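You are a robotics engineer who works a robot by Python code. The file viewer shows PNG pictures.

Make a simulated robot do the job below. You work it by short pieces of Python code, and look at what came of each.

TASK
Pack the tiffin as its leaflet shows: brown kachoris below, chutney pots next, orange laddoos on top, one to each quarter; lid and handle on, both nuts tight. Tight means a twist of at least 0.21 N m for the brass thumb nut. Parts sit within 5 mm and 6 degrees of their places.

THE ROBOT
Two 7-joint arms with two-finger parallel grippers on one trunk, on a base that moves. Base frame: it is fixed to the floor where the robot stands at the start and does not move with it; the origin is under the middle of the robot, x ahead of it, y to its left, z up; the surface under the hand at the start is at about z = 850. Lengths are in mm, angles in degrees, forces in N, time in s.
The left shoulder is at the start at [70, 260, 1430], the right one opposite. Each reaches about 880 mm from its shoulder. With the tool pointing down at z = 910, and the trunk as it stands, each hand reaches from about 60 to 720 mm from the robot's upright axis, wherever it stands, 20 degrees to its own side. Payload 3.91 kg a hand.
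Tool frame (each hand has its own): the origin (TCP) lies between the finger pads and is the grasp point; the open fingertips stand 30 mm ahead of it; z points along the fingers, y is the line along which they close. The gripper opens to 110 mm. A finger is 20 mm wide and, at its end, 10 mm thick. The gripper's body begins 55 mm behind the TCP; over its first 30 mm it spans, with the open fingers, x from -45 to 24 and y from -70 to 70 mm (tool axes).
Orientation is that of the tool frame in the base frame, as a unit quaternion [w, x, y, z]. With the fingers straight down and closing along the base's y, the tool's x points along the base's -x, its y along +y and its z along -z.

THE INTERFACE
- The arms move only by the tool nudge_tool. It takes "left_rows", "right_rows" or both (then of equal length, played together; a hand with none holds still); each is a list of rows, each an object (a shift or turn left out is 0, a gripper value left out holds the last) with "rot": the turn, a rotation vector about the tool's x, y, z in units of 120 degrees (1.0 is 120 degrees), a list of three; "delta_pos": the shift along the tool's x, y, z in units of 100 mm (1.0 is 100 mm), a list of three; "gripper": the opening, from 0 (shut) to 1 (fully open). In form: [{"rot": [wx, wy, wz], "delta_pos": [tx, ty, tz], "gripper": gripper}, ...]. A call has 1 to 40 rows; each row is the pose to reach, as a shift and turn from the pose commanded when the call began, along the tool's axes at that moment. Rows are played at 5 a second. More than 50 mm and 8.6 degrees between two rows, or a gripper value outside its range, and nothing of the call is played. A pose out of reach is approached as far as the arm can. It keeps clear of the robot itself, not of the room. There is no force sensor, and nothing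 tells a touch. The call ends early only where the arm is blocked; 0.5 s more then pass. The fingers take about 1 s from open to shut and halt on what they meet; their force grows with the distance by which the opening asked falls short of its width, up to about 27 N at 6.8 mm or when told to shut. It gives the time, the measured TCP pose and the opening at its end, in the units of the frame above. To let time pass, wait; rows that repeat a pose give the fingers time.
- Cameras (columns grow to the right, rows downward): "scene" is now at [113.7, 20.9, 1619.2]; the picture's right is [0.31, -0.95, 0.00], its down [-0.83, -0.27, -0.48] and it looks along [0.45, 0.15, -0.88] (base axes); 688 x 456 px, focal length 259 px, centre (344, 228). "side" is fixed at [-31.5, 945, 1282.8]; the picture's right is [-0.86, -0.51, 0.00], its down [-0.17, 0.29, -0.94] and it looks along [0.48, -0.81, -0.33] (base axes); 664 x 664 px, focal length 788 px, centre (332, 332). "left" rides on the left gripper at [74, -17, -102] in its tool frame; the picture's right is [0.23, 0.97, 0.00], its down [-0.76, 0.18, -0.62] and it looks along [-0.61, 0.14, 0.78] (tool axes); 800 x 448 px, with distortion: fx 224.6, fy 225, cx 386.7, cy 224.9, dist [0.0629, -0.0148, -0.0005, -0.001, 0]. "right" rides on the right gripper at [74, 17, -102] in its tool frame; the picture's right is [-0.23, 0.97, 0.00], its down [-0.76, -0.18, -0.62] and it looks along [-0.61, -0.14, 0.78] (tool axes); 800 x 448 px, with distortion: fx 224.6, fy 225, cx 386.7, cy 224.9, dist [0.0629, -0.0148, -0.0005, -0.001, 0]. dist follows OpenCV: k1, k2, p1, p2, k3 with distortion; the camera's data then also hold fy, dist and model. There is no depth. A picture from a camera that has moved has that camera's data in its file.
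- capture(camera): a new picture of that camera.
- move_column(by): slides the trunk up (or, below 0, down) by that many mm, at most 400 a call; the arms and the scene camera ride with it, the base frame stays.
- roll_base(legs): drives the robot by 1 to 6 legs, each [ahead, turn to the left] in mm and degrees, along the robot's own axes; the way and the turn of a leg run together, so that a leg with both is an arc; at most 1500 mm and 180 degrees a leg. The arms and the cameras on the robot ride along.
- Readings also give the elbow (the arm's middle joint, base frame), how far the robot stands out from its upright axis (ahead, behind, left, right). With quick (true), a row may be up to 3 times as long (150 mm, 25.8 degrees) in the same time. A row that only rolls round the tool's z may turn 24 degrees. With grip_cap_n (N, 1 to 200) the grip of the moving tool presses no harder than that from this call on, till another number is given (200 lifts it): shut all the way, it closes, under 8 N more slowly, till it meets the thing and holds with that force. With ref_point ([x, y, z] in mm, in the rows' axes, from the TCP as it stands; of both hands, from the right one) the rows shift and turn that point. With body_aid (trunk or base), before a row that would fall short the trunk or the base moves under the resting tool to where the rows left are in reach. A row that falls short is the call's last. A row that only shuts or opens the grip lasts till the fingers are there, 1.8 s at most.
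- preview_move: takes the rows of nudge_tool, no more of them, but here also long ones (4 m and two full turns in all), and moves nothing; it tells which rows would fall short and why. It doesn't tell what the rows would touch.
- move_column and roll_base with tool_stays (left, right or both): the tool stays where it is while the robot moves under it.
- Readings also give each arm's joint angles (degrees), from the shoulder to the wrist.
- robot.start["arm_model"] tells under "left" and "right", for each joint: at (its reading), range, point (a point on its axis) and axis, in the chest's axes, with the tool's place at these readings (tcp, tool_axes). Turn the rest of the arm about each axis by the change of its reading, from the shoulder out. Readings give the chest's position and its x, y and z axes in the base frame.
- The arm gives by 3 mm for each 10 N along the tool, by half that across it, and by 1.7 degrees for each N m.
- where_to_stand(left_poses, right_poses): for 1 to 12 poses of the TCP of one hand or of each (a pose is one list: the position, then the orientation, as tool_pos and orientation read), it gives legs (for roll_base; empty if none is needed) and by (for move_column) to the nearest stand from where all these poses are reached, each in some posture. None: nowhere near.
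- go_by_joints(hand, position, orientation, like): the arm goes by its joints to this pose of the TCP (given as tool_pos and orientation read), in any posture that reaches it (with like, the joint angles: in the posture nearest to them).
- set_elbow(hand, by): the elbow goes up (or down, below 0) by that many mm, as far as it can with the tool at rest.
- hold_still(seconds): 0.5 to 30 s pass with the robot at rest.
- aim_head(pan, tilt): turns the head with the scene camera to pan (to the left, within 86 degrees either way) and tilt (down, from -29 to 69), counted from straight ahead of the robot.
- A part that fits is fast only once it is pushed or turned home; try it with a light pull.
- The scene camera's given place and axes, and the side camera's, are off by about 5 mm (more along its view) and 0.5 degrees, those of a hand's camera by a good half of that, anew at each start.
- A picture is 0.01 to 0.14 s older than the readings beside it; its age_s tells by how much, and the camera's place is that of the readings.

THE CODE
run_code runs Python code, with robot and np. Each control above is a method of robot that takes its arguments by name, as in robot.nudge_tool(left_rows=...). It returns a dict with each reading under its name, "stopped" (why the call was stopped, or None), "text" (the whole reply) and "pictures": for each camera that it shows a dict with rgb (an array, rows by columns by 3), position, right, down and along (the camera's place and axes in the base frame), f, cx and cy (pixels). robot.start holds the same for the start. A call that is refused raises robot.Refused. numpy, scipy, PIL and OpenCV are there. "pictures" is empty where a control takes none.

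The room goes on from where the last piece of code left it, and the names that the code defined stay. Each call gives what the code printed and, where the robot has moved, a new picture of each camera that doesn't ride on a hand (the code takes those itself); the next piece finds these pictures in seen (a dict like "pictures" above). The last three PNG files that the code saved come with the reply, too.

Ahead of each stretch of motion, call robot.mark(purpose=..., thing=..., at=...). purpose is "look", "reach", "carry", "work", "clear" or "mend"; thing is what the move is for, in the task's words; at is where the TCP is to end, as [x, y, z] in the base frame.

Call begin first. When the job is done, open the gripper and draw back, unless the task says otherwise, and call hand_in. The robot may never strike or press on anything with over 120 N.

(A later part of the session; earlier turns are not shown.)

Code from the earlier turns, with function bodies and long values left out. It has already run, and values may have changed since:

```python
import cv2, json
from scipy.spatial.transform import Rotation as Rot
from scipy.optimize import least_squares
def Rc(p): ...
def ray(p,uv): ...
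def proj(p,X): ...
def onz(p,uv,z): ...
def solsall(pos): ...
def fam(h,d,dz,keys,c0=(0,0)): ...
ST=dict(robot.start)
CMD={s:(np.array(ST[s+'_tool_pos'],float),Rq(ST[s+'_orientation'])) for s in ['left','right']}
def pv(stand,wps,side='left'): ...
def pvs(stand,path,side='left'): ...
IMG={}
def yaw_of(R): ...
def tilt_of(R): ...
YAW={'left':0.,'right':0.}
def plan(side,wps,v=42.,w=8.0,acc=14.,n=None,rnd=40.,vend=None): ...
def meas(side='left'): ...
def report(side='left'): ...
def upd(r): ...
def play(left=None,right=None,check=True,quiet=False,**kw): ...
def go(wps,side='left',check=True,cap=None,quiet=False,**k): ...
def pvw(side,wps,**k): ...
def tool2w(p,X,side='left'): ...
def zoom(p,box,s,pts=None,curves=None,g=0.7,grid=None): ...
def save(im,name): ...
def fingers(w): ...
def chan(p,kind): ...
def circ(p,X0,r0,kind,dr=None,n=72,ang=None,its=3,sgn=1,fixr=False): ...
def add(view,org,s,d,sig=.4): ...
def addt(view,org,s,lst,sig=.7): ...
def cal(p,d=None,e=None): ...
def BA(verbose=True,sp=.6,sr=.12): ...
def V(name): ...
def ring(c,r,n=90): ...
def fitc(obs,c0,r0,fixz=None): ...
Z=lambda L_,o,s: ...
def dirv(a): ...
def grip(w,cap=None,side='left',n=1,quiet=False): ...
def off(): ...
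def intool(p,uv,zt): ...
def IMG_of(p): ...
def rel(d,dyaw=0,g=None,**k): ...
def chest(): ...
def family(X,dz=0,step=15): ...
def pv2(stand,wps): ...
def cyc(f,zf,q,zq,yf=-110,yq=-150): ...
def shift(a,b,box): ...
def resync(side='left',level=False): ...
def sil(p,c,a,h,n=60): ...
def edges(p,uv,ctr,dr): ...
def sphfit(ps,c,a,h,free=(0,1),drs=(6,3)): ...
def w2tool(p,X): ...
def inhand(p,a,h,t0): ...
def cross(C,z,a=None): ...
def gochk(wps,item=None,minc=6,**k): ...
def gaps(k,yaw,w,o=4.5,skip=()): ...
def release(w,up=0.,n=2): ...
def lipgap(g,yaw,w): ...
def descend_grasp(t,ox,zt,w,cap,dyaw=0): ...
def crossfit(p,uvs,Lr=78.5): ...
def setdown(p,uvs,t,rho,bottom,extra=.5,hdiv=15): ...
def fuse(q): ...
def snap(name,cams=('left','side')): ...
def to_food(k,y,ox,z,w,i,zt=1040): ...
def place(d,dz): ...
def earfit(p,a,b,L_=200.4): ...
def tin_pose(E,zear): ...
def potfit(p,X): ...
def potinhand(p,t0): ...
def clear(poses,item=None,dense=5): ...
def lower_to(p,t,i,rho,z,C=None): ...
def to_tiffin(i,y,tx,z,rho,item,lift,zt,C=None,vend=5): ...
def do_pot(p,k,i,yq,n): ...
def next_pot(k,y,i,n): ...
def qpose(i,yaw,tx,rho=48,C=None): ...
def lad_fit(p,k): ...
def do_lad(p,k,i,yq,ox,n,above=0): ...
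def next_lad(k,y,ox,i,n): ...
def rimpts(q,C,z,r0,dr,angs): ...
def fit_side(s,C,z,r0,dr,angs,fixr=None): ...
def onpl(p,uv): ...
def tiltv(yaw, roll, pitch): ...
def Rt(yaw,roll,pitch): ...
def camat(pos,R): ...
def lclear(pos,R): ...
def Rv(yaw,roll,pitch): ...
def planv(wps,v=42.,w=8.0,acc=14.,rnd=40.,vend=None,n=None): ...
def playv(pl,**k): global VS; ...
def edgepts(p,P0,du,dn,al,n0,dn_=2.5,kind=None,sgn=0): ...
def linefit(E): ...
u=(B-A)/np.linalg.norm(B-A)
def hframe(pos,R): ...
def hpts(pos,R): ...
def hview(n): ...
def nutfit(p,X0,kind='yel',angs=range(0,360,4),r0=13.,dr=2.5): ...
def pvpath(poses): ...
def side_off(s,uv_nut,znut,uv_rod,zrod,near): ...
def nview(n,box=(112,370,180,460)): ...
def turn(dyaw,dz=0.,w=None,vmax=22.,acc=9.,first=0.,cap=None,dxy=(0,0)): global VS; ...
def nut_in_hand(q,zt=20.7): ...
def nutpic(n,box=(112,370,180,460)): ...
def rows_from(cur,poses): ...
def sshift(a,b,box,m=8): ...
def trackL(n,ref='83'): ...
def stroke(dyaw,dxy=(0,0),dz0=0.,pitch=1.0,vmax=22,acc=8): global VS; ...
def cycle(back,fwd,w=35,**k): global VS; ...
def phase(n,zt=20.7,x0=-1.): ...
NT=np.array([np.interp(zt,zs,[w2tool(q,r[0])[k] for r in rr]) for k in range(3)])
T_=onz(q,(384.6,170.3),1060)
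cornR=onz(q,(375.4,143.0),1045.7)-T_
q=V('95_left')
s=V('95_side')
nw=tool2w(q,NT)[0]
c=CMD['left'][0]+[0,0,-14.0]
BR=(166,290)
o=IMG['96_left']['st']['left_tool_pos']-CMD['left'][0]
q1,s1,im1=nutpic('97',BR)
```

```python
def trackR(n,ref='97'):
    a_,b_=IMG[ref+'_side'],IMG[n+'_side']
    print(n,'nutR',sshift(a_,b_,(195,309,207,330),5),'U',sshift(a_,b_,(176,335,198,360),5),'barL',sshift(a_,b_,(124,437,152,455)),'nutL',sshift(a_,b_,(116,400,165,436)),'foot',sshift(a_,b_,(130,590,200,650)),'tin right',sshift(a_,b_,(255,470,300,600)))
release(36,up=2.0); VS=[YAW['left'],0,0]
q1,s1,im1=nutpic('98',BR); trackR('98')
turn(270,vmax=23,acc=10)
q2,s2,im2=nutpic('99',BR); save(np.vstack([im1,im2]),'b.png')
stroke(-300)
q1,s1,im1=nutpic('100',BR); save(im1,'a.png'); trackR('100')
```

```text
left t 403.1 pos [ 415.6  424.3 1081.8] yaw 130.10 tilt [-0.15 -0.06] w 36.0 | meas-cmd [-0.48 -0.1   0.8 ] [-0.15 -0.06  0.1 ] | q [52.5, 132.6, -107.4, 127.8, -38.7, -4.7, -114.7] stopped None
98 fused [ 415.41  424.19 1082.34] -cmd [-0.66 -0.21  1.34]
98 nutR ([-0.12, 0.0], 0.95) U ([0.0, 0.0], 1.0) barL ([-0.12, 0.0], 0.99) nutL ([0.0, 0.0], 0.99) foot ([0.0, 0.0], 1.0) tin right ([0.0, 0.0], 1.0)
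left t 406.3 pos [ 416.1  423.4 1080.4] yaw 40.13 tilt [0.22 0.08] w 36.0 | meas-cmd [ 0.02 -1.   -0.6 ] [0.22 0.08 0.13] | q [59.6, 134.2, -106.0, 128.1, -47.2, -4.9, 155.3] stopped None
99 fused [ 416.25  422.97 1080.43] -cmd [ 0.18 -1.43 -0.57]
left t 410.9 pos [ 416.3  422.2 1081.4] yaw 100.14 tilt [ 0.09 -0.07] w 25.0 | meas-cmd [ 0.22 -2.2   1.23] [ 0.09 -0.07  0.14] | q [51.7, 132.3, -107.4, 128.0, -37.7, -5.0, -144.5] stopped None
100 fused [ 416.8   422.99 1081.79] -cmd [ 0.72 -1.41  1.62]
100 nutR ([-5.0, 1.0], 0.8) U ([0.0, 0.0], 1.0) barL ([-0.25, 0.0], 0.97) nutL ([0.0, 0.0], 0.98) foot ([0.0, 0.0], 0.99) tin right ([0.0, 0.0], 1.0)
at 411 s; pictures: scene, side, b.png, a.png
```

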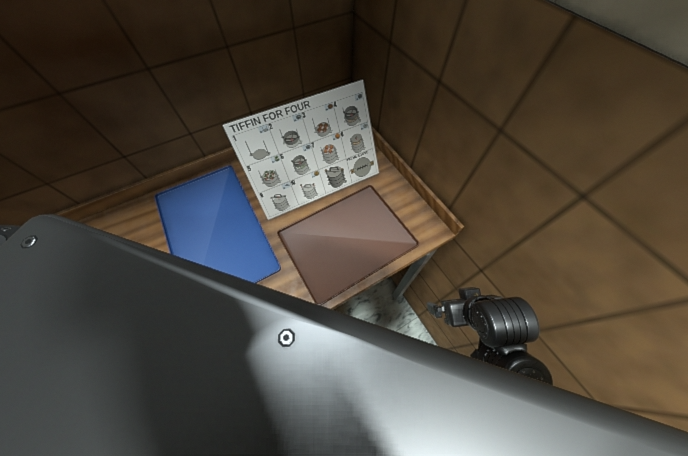

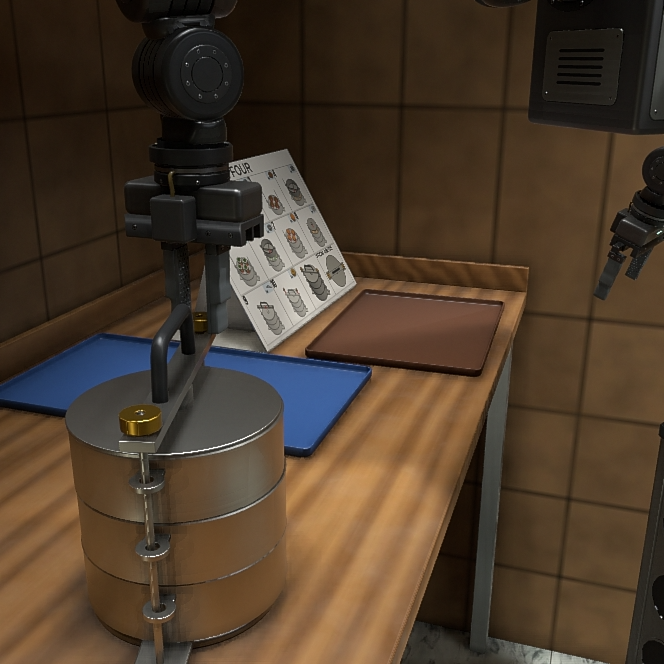

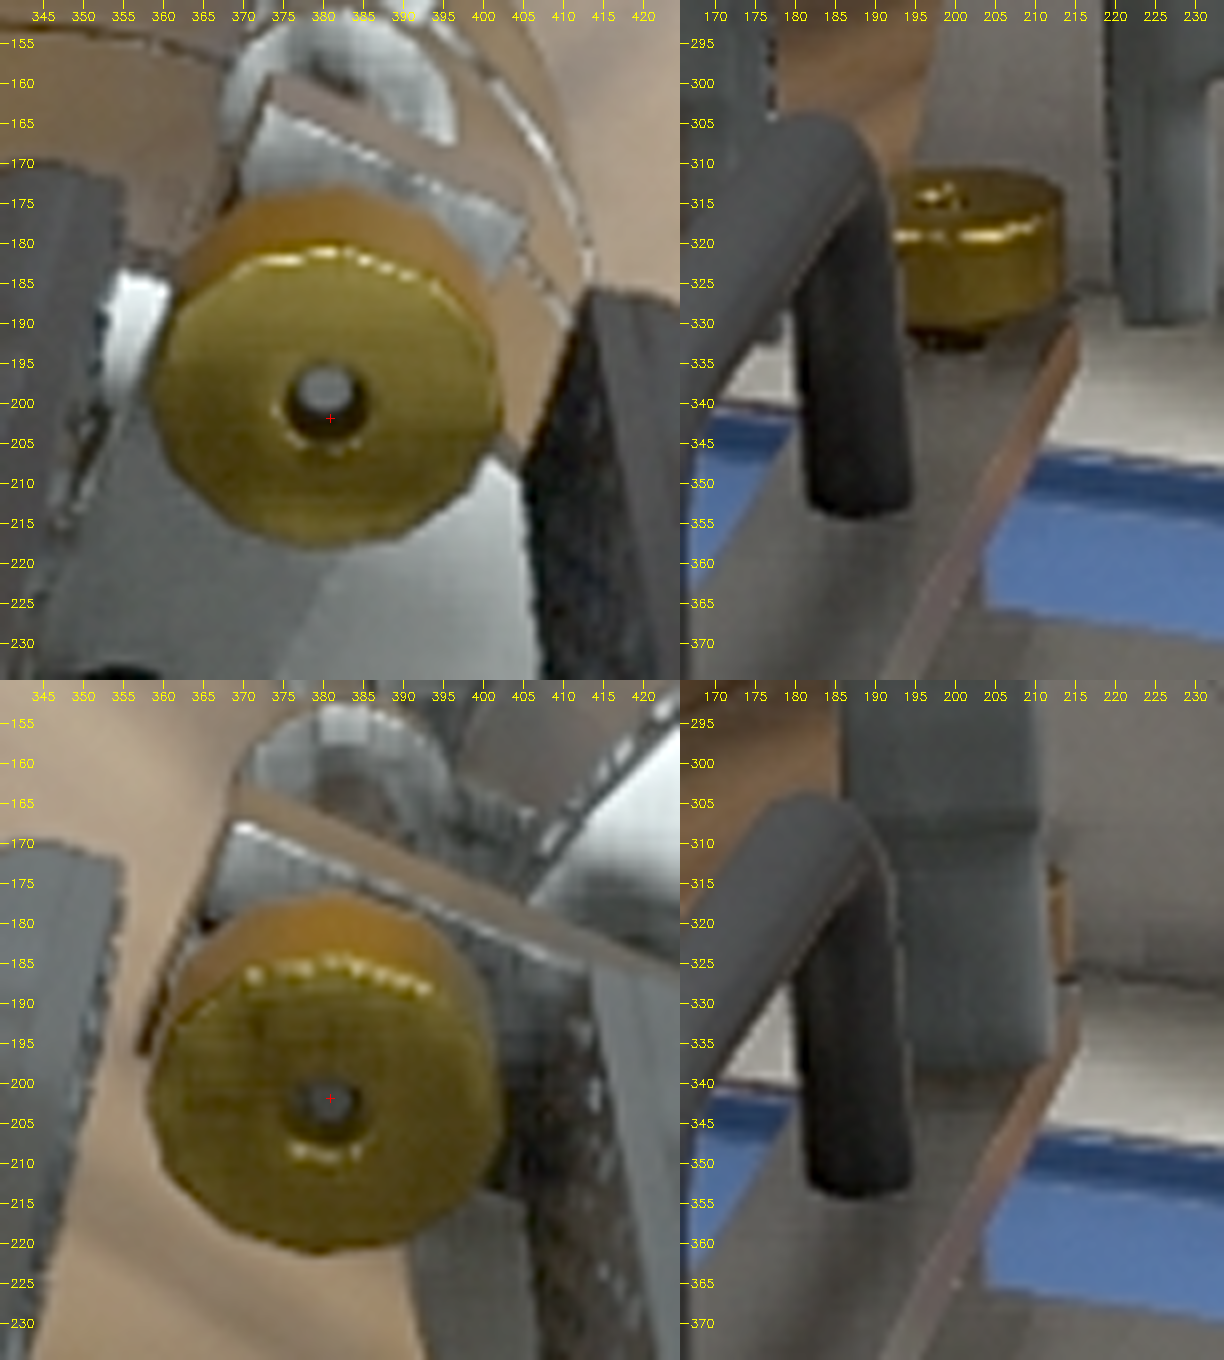

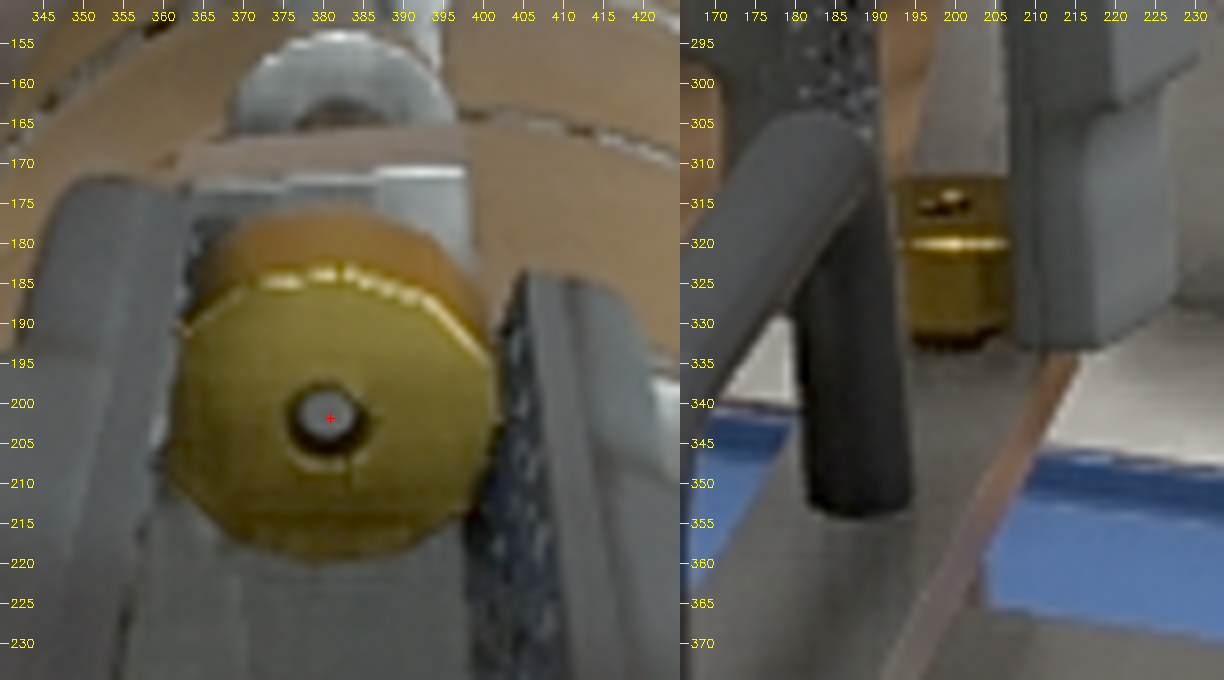

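```python
def cycleR(n,back=300,fwd=-300,cap=None,up=.4,dz=None,**k):
    global VS
    release(36); VS=[YAW['left'],0,0]; turn(back,vmax=23,acc=10,dz=up)
    snap(n+'s',('left',)); ph0=phase(n+'s',x0=-2)
    grip(0,quiet=True,cap=cap); VS=[YAW['left'],0,0]; turn(fwd,dz=fwd/360 if dz is None else dz,vmax=k.get('vmax',22),acc=k.get('acc',8))
    q1,s1,im1=nutpic(n,BR); trackR(n); print('phase',ph0,phase(n,x0=-2)); return im1
i1=cycleR('101',up=.6); assert abs(ST['left_gripper_width']-25.3)<1.5
i2=cycleR('102'); save(np.vstack([i1,i2]),'a.png')
```

```text
left t 411.6 pos [ 415.2  422.9 1082.3] yaw 99.98 tilt [ 0.09 -0.07] w 36.0 | meas-cmd [-0.88 -1.5   2.13] [ 0.09 -0.07 -0.02] | q [51.7, 132.3, -107.6, 128.0, -37.6, -5.0, -144.7] stopped None
left t 415.1 pos [ 415.7  422.9 1082.2] yaw 40.35 tilt [0.32 0.12] w 36.0 | meas-cmd [-0.38 -1.5   1.43] [0.32 0.12 0.35] | q [59.4, 133.8, -106.5, 128.0, -46.7, -5.3, 155.5] stopped None
101s fused [ 416.69  422.92 1082.  ] -cmd [ 0.62 -1.48  1.24]
left t 419.8 pos [ 416.6  423.1 1081.7] yaw 99.65 tilt [-0.06 -0.25] w 26.6 | meas-cmd [ 0.52 -1.3   1.77] [-0.06 -0.25 -0.34] | q [51.7, 132.2, -107.7, 127.8, -37.4, -4.9, -145.2] stopped None
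101 fused [ 416.8   423.43 1081.72] -cmd [ 0.72 -0.97  1.79]
101 nutR ([-5.0, 2.0], 0.63) U ([0.12, 0.0], 1.0) barL ([-0.38, 0.0], 0.97) nutL ([0.0, 0.0], 0.98) foot ([0.0, 0.0], 0.98) tin right ([0.0, 0.12], 1.0)
phase (22, np.float64(0.2)) (21, np.float64(0.59))
left t 420.7 pos [ 416.5  423.7 1080. ] yaw 100.14 tilt [-0.15 -0.18] w 35.6 | meas-cmd [ 0.42 -0.7   0.07] [-0.15 -0.18  0.14] | q [51.7, 132.2, -107.8, 127.8, -37.4, -4.9, -144.8] stopped None
left t 424.3 pos [ 416.3  421.8 1080. ] yaw 40.13 tilt [0.36 0.01] w 35.6 | meas-cmd [ 0.22 -2.6  -0.33] [0.36 0.01 0.13] | q [59.6, 134.2, -106.2, 128.3, -47.0, -5.4, 155.3] stopped None
102s fused [ 416.3   421.78 1080.5 ] -cmd [ 0.22 -2.62  0.16]
left t 428.7 pos [ 415.6  423.3 1080.1] yaw 99.98 tilt [ 0.01 -0.16] w 26.4 | meas-cmd [-0.48 -1.1   0.6 ] [ 0.01 -0.16 -0.02] | q [50.8, 132.2, -107.5, 127.9, -36.7, -4.8, -144.7] stopped None
102 fused [ 416.17  423.78 1080.35] -cmd [ 0.09 -0.62  0.85]
102 nutR ([-5.0, 3.0], 0.55) U ([0.12, 0.0], 1.0) barL ([-0.38, 0.0], 0.96) nutL ([-0.12, 0.0], 0.98) foot ([-0.12, 0.0], 0.97) tin right ([0.0, 0.12], 0.99)
phase (21, np.float64(0.2)) (21, np.float64(0.7))
at 429 s; pictures: scene, side, a.png
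```

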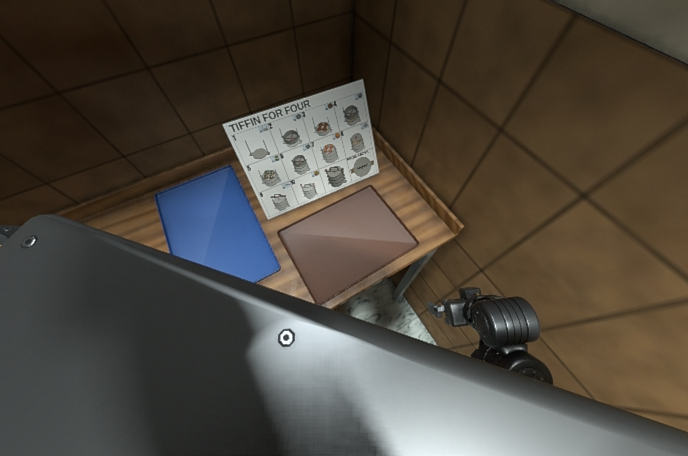

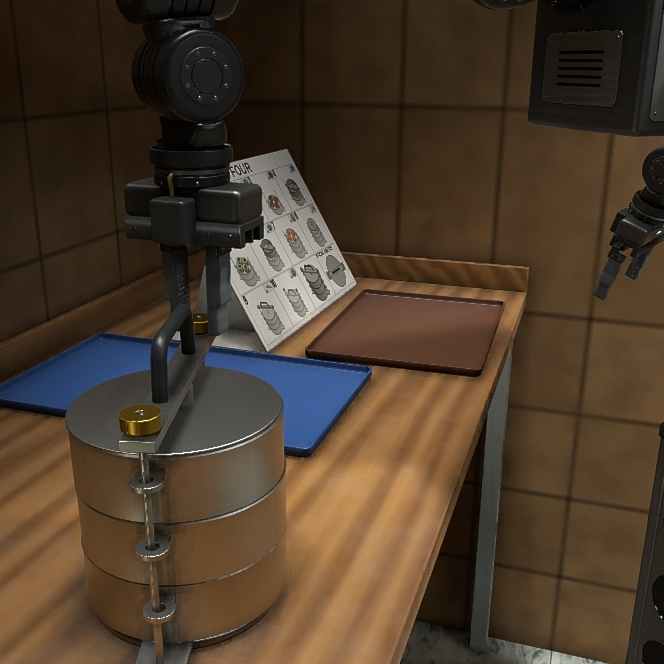

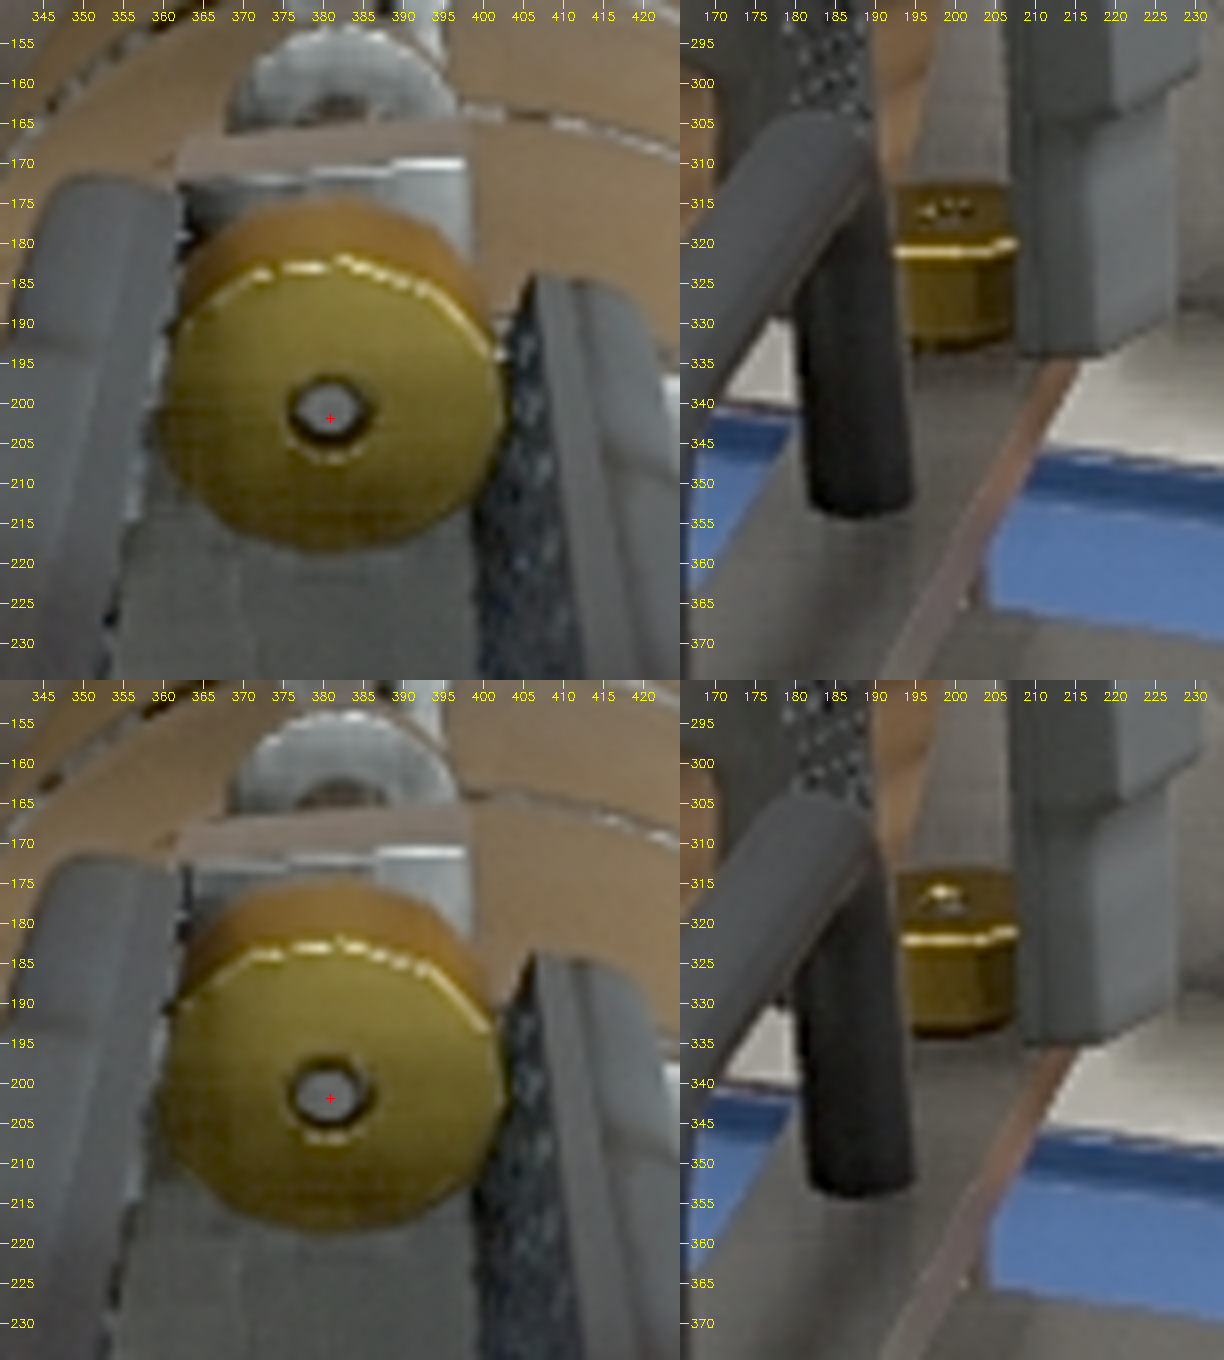

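```python
robot.mark(purpose='work',thing='tighten the second nut',at=[416,423,1080])
i1=cycleR('103',fwd=-180,cap=16,vmax=18,acc=7); save(i1,'a.png')
```

```text
left t 429.4 pos [ 414.3  423.1 1081. ] yaw 99.98 tilt [ 0.01 -0.16] w 35.6 | meas-cmd [-1.78 -1.3   1.5 ] [ 0.01 -0.16 -0.02] | q [50.8, 132.2, -107.7, 127.9, -36.7, -4.8, -144.8] stopped None
left t 433.0 pos [ 415.2  422.5 1080.4] yaw 40.13 tilt [0.28 0.23] w 35.6 | meas-cmd [-0.88 -1.9   0.5 ] [0.28 0.23 0.13] | q [59.5, 133.9, -106.4, 128.0, -46.8, -5.3, 155.3] stopped None
103s fused [ 416.04  422.03 1080.24] -cmd [-0.04 -2.37  0.34]
left t 437.0 pos [ 416.1  423.5 1080.1] yaw -140.01 tilt [ 0.08 -0.22] w 25.4 | meas-cmd [ 0.02 -0.9   0.7 ] [ 0.08 -0.22 -0.01] | q [54.5, 132.9, -107.4, 128.0, -40.5, -5.3, -24.9] stopped None
103 fused [ 416.36  423.26 1079.71] -cmd [ 0.28 -1.14  0.31]
103 nutR ([-0.75, -4.25], 0.42) U ([0.5, 0.12], 0.98) barL ([-0.12, 0.0], 0.98) nutL ([-0.12, 0.0], 0.98) foot ([-0.12, 0.0], 0.97) tin right ([0.12, 0.12], 0.99)
phase (24, np.float64(0.21)) (22, np.float64(0.5))
at 437 s; pictures: scene, side, a.png
```

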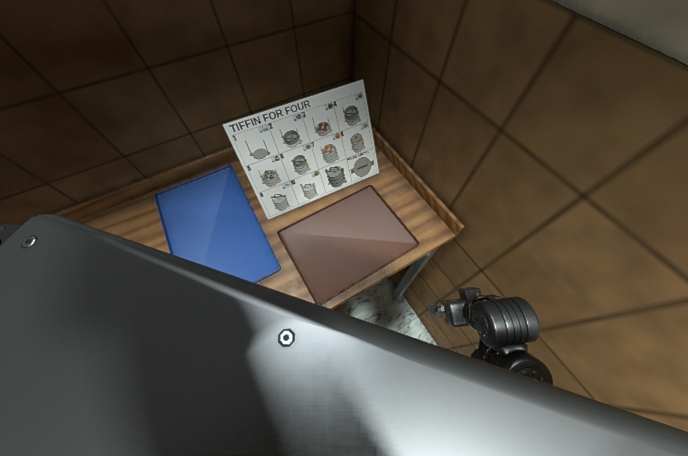

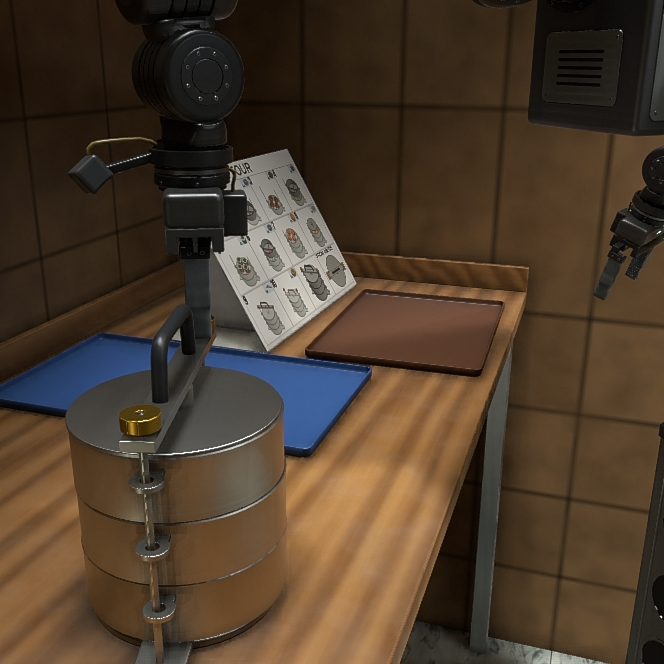

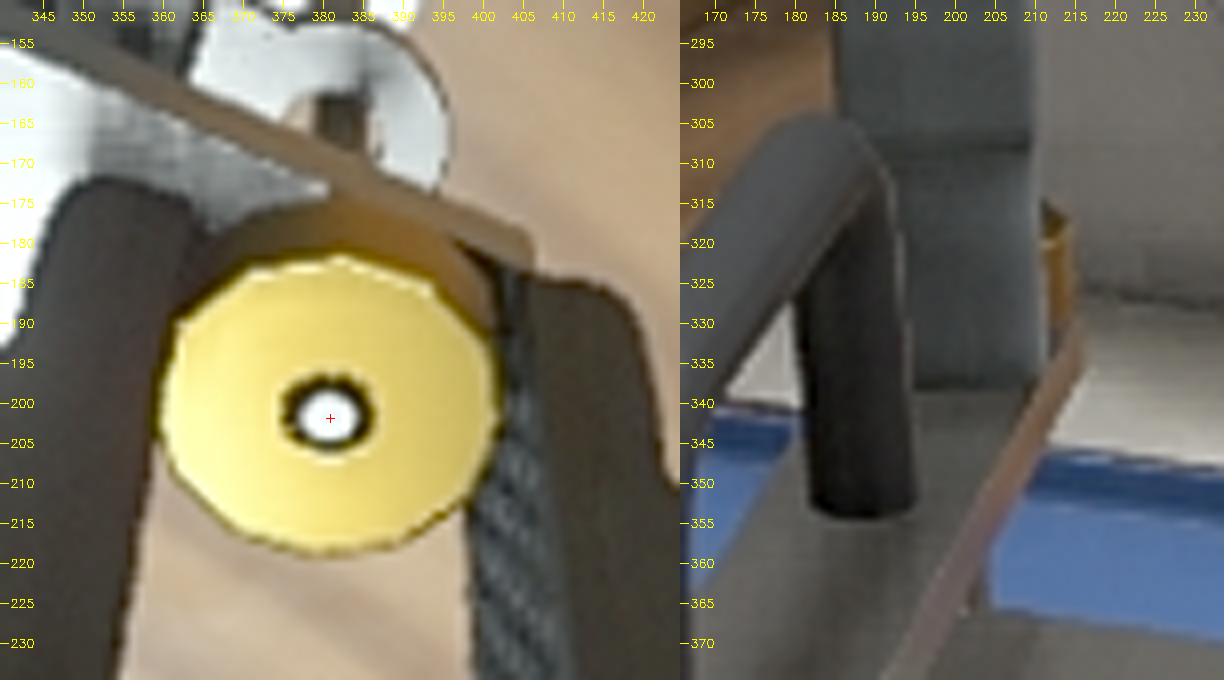

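```python
turn(-105,dz=-.15,vmax=14,acc=6)
q1,s1,im1=nutpic('104',BR); trackR('104'); print('phase',phase('104',x0=-2)); save(im1,'a.png')
```

```text
left t 439.2 pos [ 415.9  423.2 1079.9] yaw 115.42 tilt [-0.16 -0.04] w 25.4 | meas-cmd [-0.18 -1.2   0.65] [-0.16 -0.04  0.42] | q [51.4, 132.3, -107.4, 127.9, -37.5, -4.7, -129.3] stopped None
104 fused [ 416.49  424.31 1080.14] -cmd [ 0.42 -0.09  0.89]
104 nutR ([-4.12, 4.0], 0.73) U ([0.62, 0.25], 0.99) barL ([-0.25, 0.0], 0.88) nutL ([-0.25, 0.0], 0.98) foot ([-0.12, 0.0], 0.96) tin right ([0.12, 0.12], 0.99)
phase (24, np.float64(0.55))
at 439 s; pictures: scene, side, a.png
```

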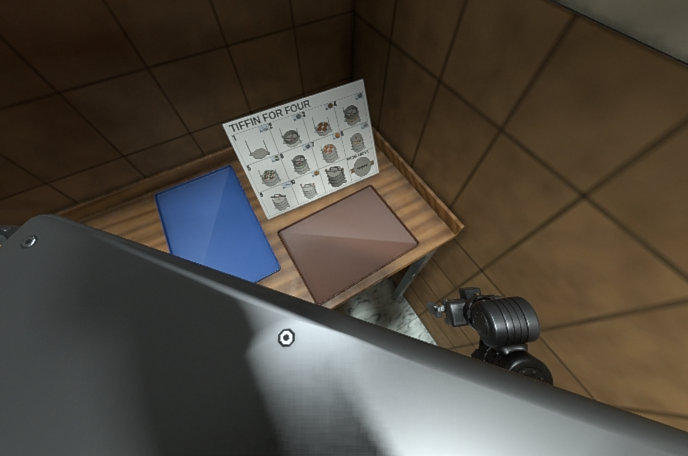

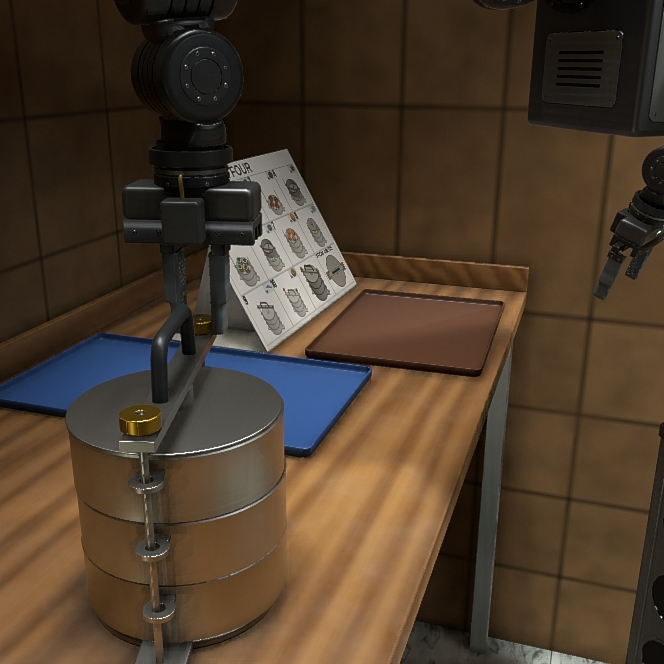

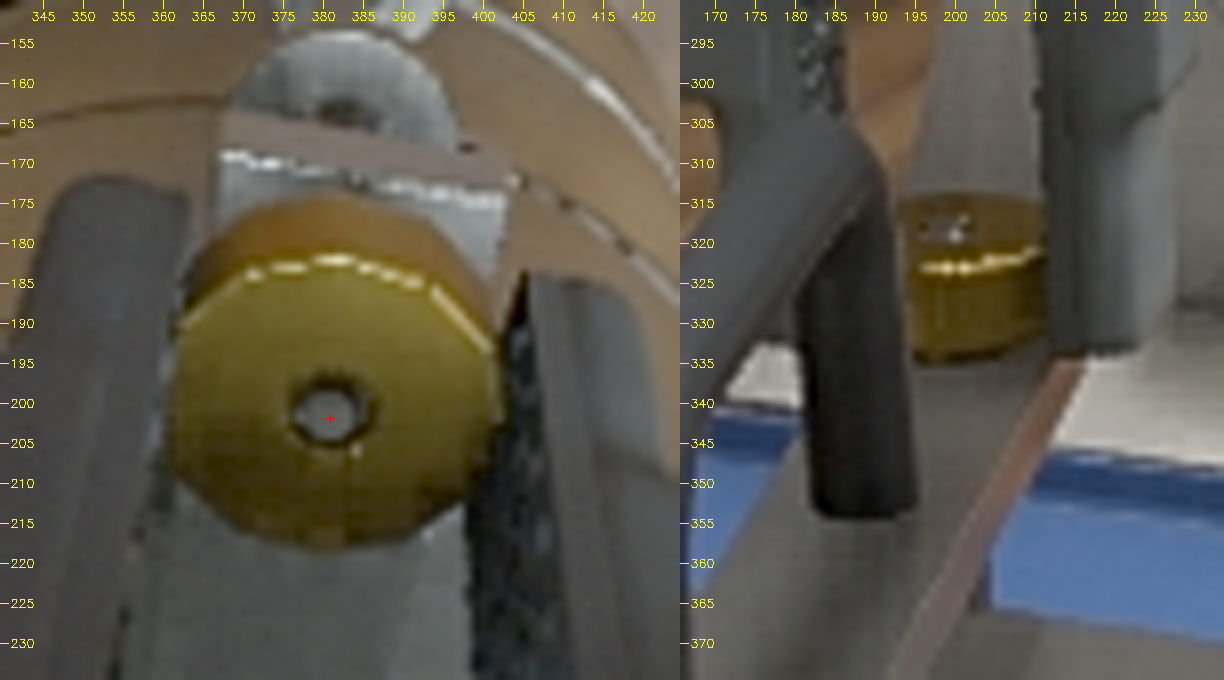

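```python
def springback(na,nb,show=False):
    A_=V(na+'_left'); B_=V(nb+'_left'); g0=cv2.cvtColor(A_['rgb'],cv2.COLOR_RGB2GRAY); g1=cv2.cvtColor(B_['rgb'],cv2.COLOR_RGB2GRAY)
    g0=cv2.GaussianBlur(g0,(0,0),1.0); g1=cv2.GaussianBlur(g1,(0,0),1.0)
    mask=np.zeros_like(g0); mask[8:225,8:-8]=255; mask[225:285,560:-8]=255; mask[150:,300:470]=0
    P0=cv2.goodFeaturesToTrack(g0,300,.005,9,mask=mask,blockSize=7); P1,st,_=cv2.calcOpticalFlowPyrLK(g0,g1,P0,None,winSize=(17,17),maxLevel=2)
    P0=P0[st[:,0]==1,0]; P1=P1[st[:,0]==1,0]; X=[]
    for uv in P0:
        o,v=ray(A_,uv); t_=min((850-o[2])/v[2] if v[2]<-.02 else 1500,1500); H=o+v*t_
        if (H[:2]-np.array([330.,330.]))@u[:2]<-25: t_=min(-o[2]/v[2] if v[2]<-.02 else 2500,2500)
        ts=np.arange(20,min(t_,500),2.); Q=o+ts[:,None]*v; hit=(np.linalg.norm(Q[:,:2]-[368,511],axis=1)<84)&(Q[:,2]<1019)
        if hit.any(): t_=ts[hit.argmax()]
        X.append(o+v*t_)
    X=np.array(X); c0=np.array(A_['st']['left_tool_pos'])
    def res(x):
        Re=Rot.from_rotvec(x[3:],degrees=True).as_matrix(); q_=dict(A_); q_['position']=c0+Re@(A_['position']-c0)+x[:3]; q_['right'],q_['down'],q_['along']=(Re@Rc(A_)).T
        return (proj(q_,X)-P1).ravel()
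    f=least_squares(res,np.zeros(6),loss='cauchy',f_scale=.2,diff_step=None,x_scale=[1,1,1,.2,.2,.2])
    print('spring-back %s>%s: shift'%(na,nb),f.x[:3],'rot',f.x[3:],'n',len(X),'res %.2f'%np.median(np.abs(f.fun)),'-> twist about %.2f N m'%(-f.x[5]/1.7)); return f.x
springback('82','83'); springback('97','98')
release(36); VS=[YAW['left'],0,0]; snap('105',('left',)); springback('104','105')
```

```text
spring-back 82>83: shift [ 0.95 -0.44  0.44] rot [-0.   -0.04 -0.29] n 300 res 0.16 -> twist about 0.17 N m
spring-back 97>98: shift [-1.4   0.6  -0.27] rot [-0.04  0.02 -0.05] n 161 res 0.33 -> twist about 0.03 N m
left t 440.0 pos [ 415.   423.7 1080.5] yaw 115.32 tilt [ 0.35 -0.09] w 36.3 | meas-cmd [-1.08 -0.7   1.25] [ 0.35 -0.09  0.32] | q [51.2, 132.3, -107.2, 128.2, -37.6, -5.3, -129.1] stopped None
105 fused [ 415.38  423.47 1080.09] -cmd [-0.7  -0.93  0.84]
spring-back 104>105: shift [-0.36  0.13  1.11] rot [ 0.47 -0.14 -0.19] n 203 res 0.09 -> twist about 0.11 N m
at 440 s; pictures: scene, side
```

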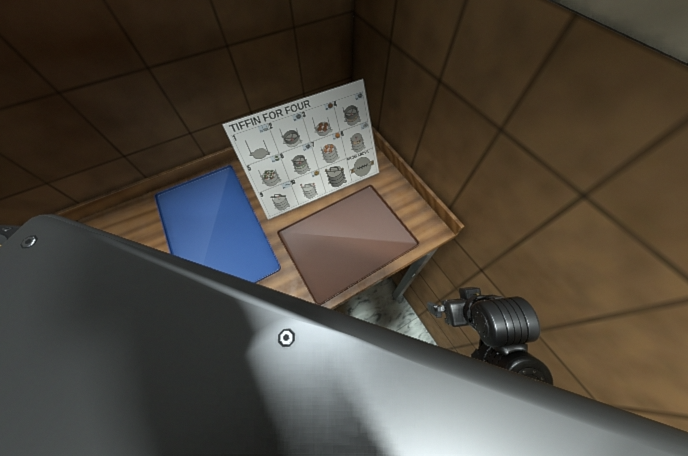

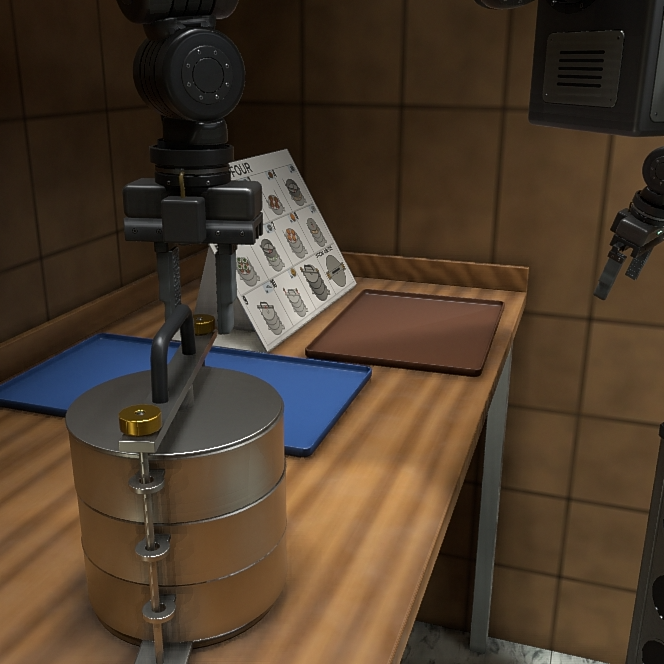

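```python
turn(270,vmax=23,acc=10,dz=.3); grip(0,quiet=True,cap=16); VS=[YAW['left'],0,0]
q0,s0_,im0=nutpic('106',BR); print('phase',phase('106',x0=-2))
turn(-75,dz=-.1,vmax=12,acc=5)
q1,s1,im1=nutpic('107',BR); trackR('107'); print('phase',phase('107',x0=-2)); save(np.vstack([im0,im1]),'a.png')
```

```text
left t 443.2 pos [ 414.5  423.4 1080. ] yaw 25.29 tilt [0.2  0.16] w 36.3 | meas-cmd [-1.58 -1.    0.45] [0.2  0.16 0.29] | q [58.8, 133.7, -106.8, 128.0, -45.9, -5.4, 140.4] stopped None
106 fused [ 415.46  423.66 1079.97] -cmd [-0.62 -0.74  0.42]
phase (24, np.float64(0.24))
left t 446.5 pos [ 415.   424.4 1080.6] yaw -49.80 tilt [-0.1   0.05] w 27.1 | meas-cmd [-1.08 -0.    1.15] [-0.1   0.05  0.2 ] | q [57.2, 133.3, -107.1, 127.7, -43.8, -5.0, 65.2] stopped None
107 fused [ 415.62  424.17 1080.52] -cmd [-0.46 -0.23  1.07]
107 nutR ([-5.0, 4.0], 0.65) U ([0.62, 0.25], 0.99) barL ([-0.25, 0.0], 0.84) nutL ([-0.25, 0.0], 0.97) foot ([-0.25, 0.0], 0.96) tin right ([0.12, 0.12], 0.99)
phase (1, np.float64(0.19))
at 447 s; pictures: scene, side, a.png
```

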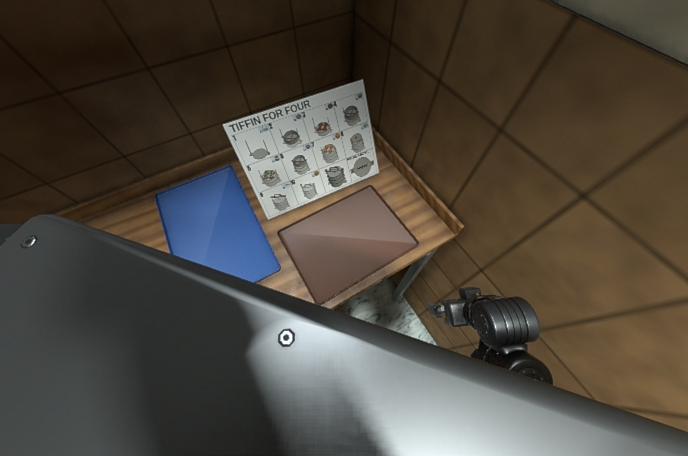

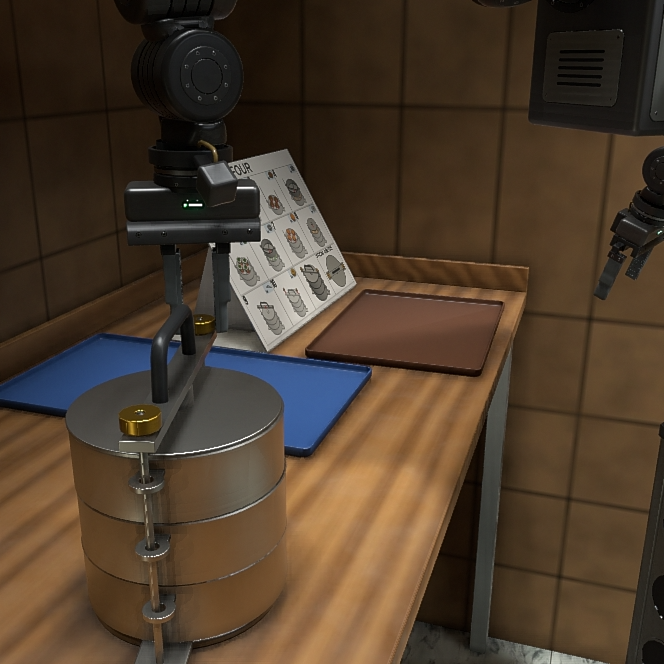

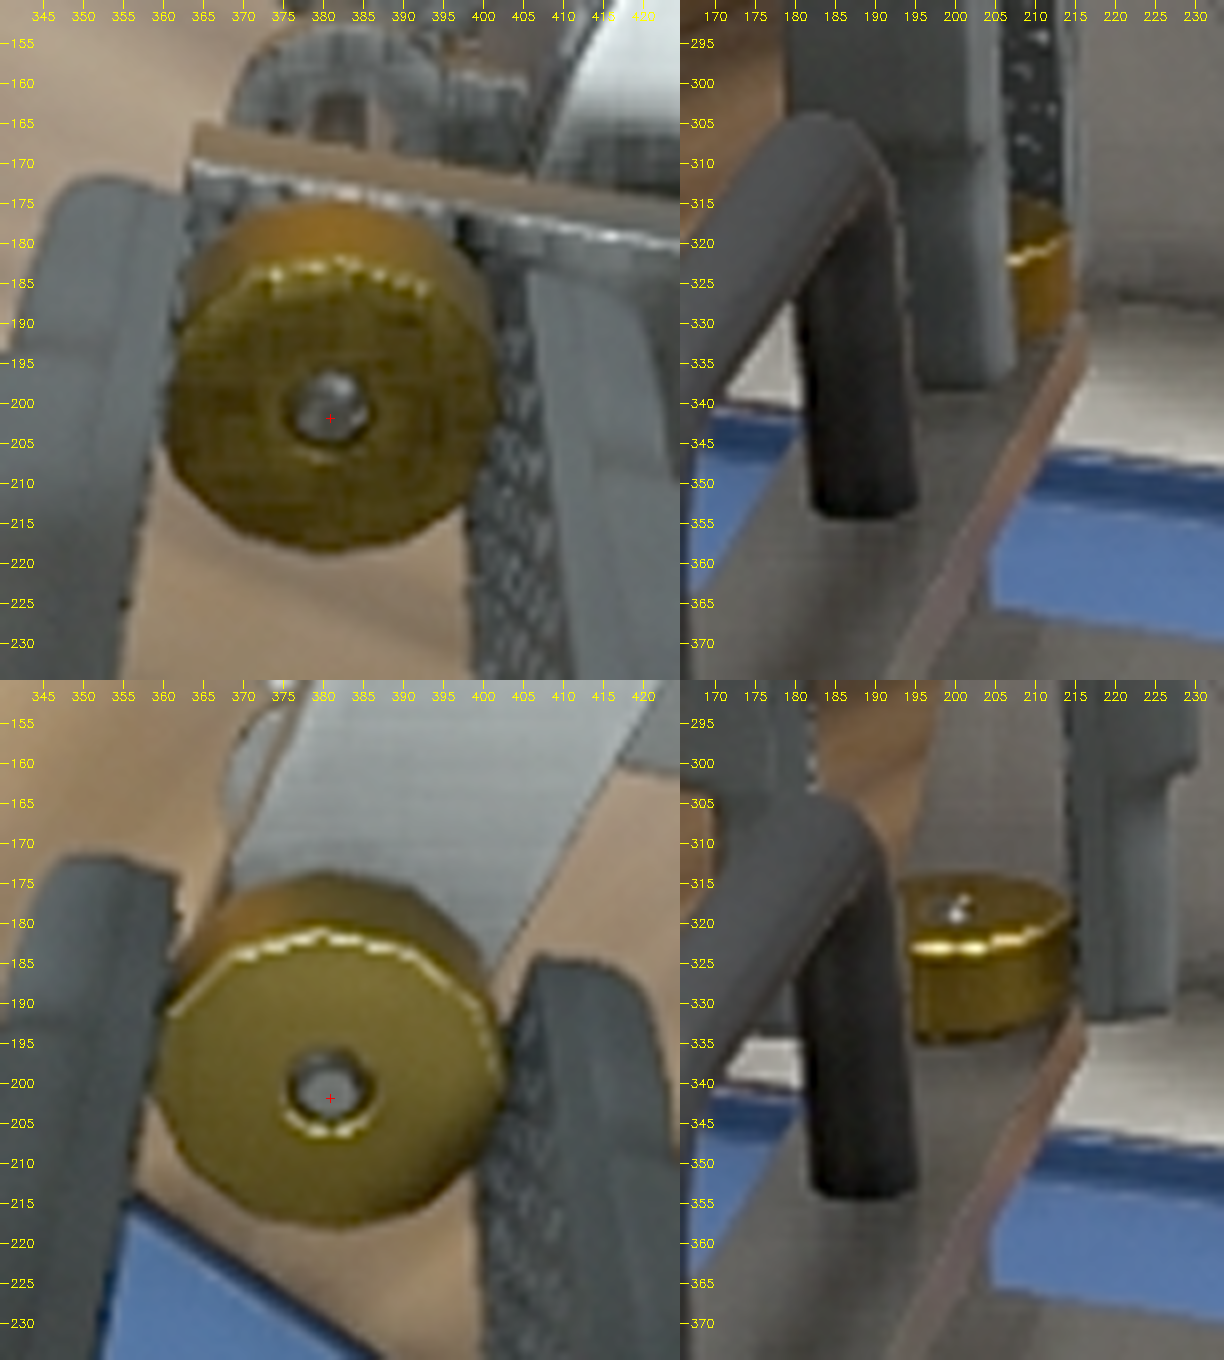

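```python
grip(0,cap=200,n=2); VS=[YAW['left'],0,0]
snap('108',('left',)); print('phase',phase('108',x0=-2))
turn(-20,vmax=7,acc=4)
q1,s1,im1=nutpic('109',BR); trackR('109'); print('phase',phase('109',x0=-2)); save(im1,'a.png')
```

```text
left t 447.0 pos [ 415.   424.5 1080.6] yaw -49.80 tilt [-0.1   0.05] w 27.1 | meas-cmd [-1.08  0.1   1.15] [-0.1   0.05  0.2 ] | q [57.2, 133.4, -107.1, 127.7, -43.8, -5.0, 65.2] stopped None
108 fused [ 415.62  424.22 1080.52] -cmd [-0.46 -0.18  1.07]
phase (1, np.float64(0.24))
left t 448.4 pos [ 415.   424.3 1080.8] yaw -69.89 tilt [0.32 0.06] w 25.4 | meas-cmd [-1.08 -0.1   1.35] [0.32 0.06 0.11] | q [57.0, 133.3, -106.9, 127.9, -43.7, -5.3, 45.4] stopped None
109 fused [ 415.75  423.11 1080.95] -cmd [-0.33 -1.29  1.5 ]
109 nutR ([-5.0, 4.0], 0.66) U ([0.62, 0.25], 0.99) barL ([-0.25, 0.0], 0.85) nutL ([-0.25, 0.0], 0.97) foot ([-0.25, 0.0], 0.95) tin right ([0.12, 0.12], 0.99)
phase (22, np.float64(0.86))
at 448 s; pictures: scene, side, a.png
```

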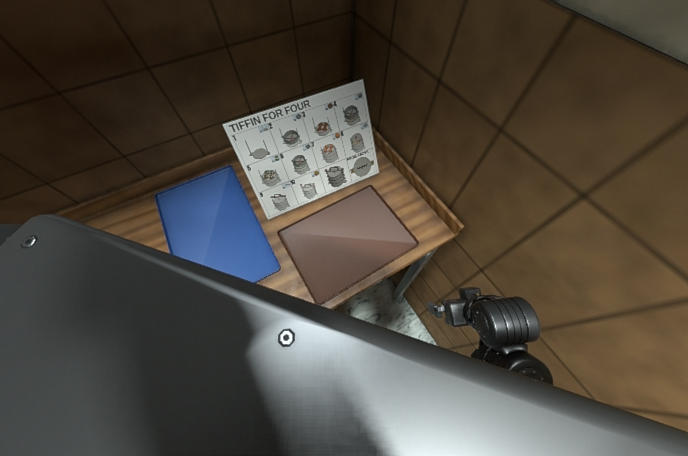

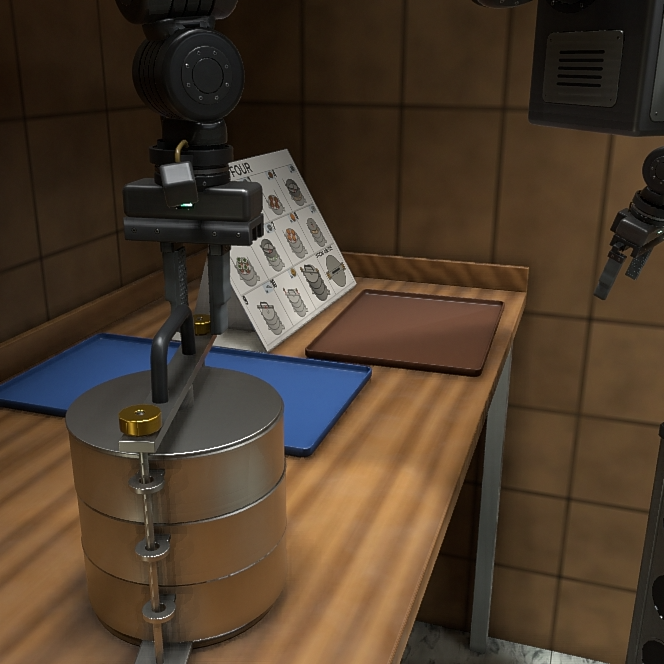

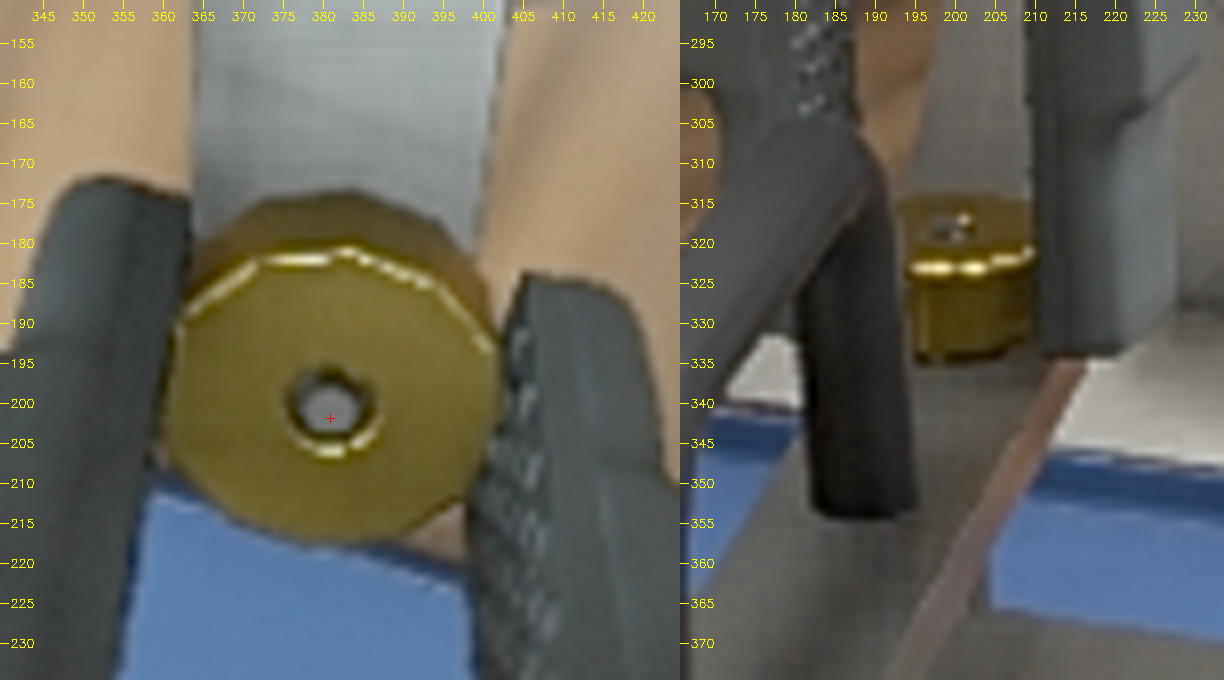

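```python
turn(-10,vmax=4,acc=3)
q1,s1,im1=nutpic('110',BR); trackR('110'); print('phase',phase('110',x0=-2)); save(im1,'a.png')
x=springback('109','110')
```

```text
left t 449.4 pos [ 414.9  424.5 1080.8] yaw -79.45 tilt [ 0.41 -0.04] w 25.3 | meas-cmd [-1.18  0.1   1.35] [ 0.41 -0.05  0.55] | q [56.4, 133.3, -107.0, 128.1, -43.1, -5.5, 35.9] stopped None
110 fused [ 415.88  424.   1080.23] -cmd [-0.2  -0.4   0.78]
110 nutR ([-5.0, 4.0], 0.59) U ([0.75, 0.25], 0.98) barL ([-0.25, -0.12], 0.83) nutL ([-0.25, 0.0], 0.97) foot ([-0.25, 0.0], 0.95) tin right ([0.12, 0.12], 0.99)
phase (24, np.float64(0.71))
spring-back 109>110: shift [10.91  0.41 -3.74] rot [-0.03  0.42 -9.57] n 205 res 4.44 -> twist about 5.63 N m
at 449 s; pictures: scene, side, a.png
```

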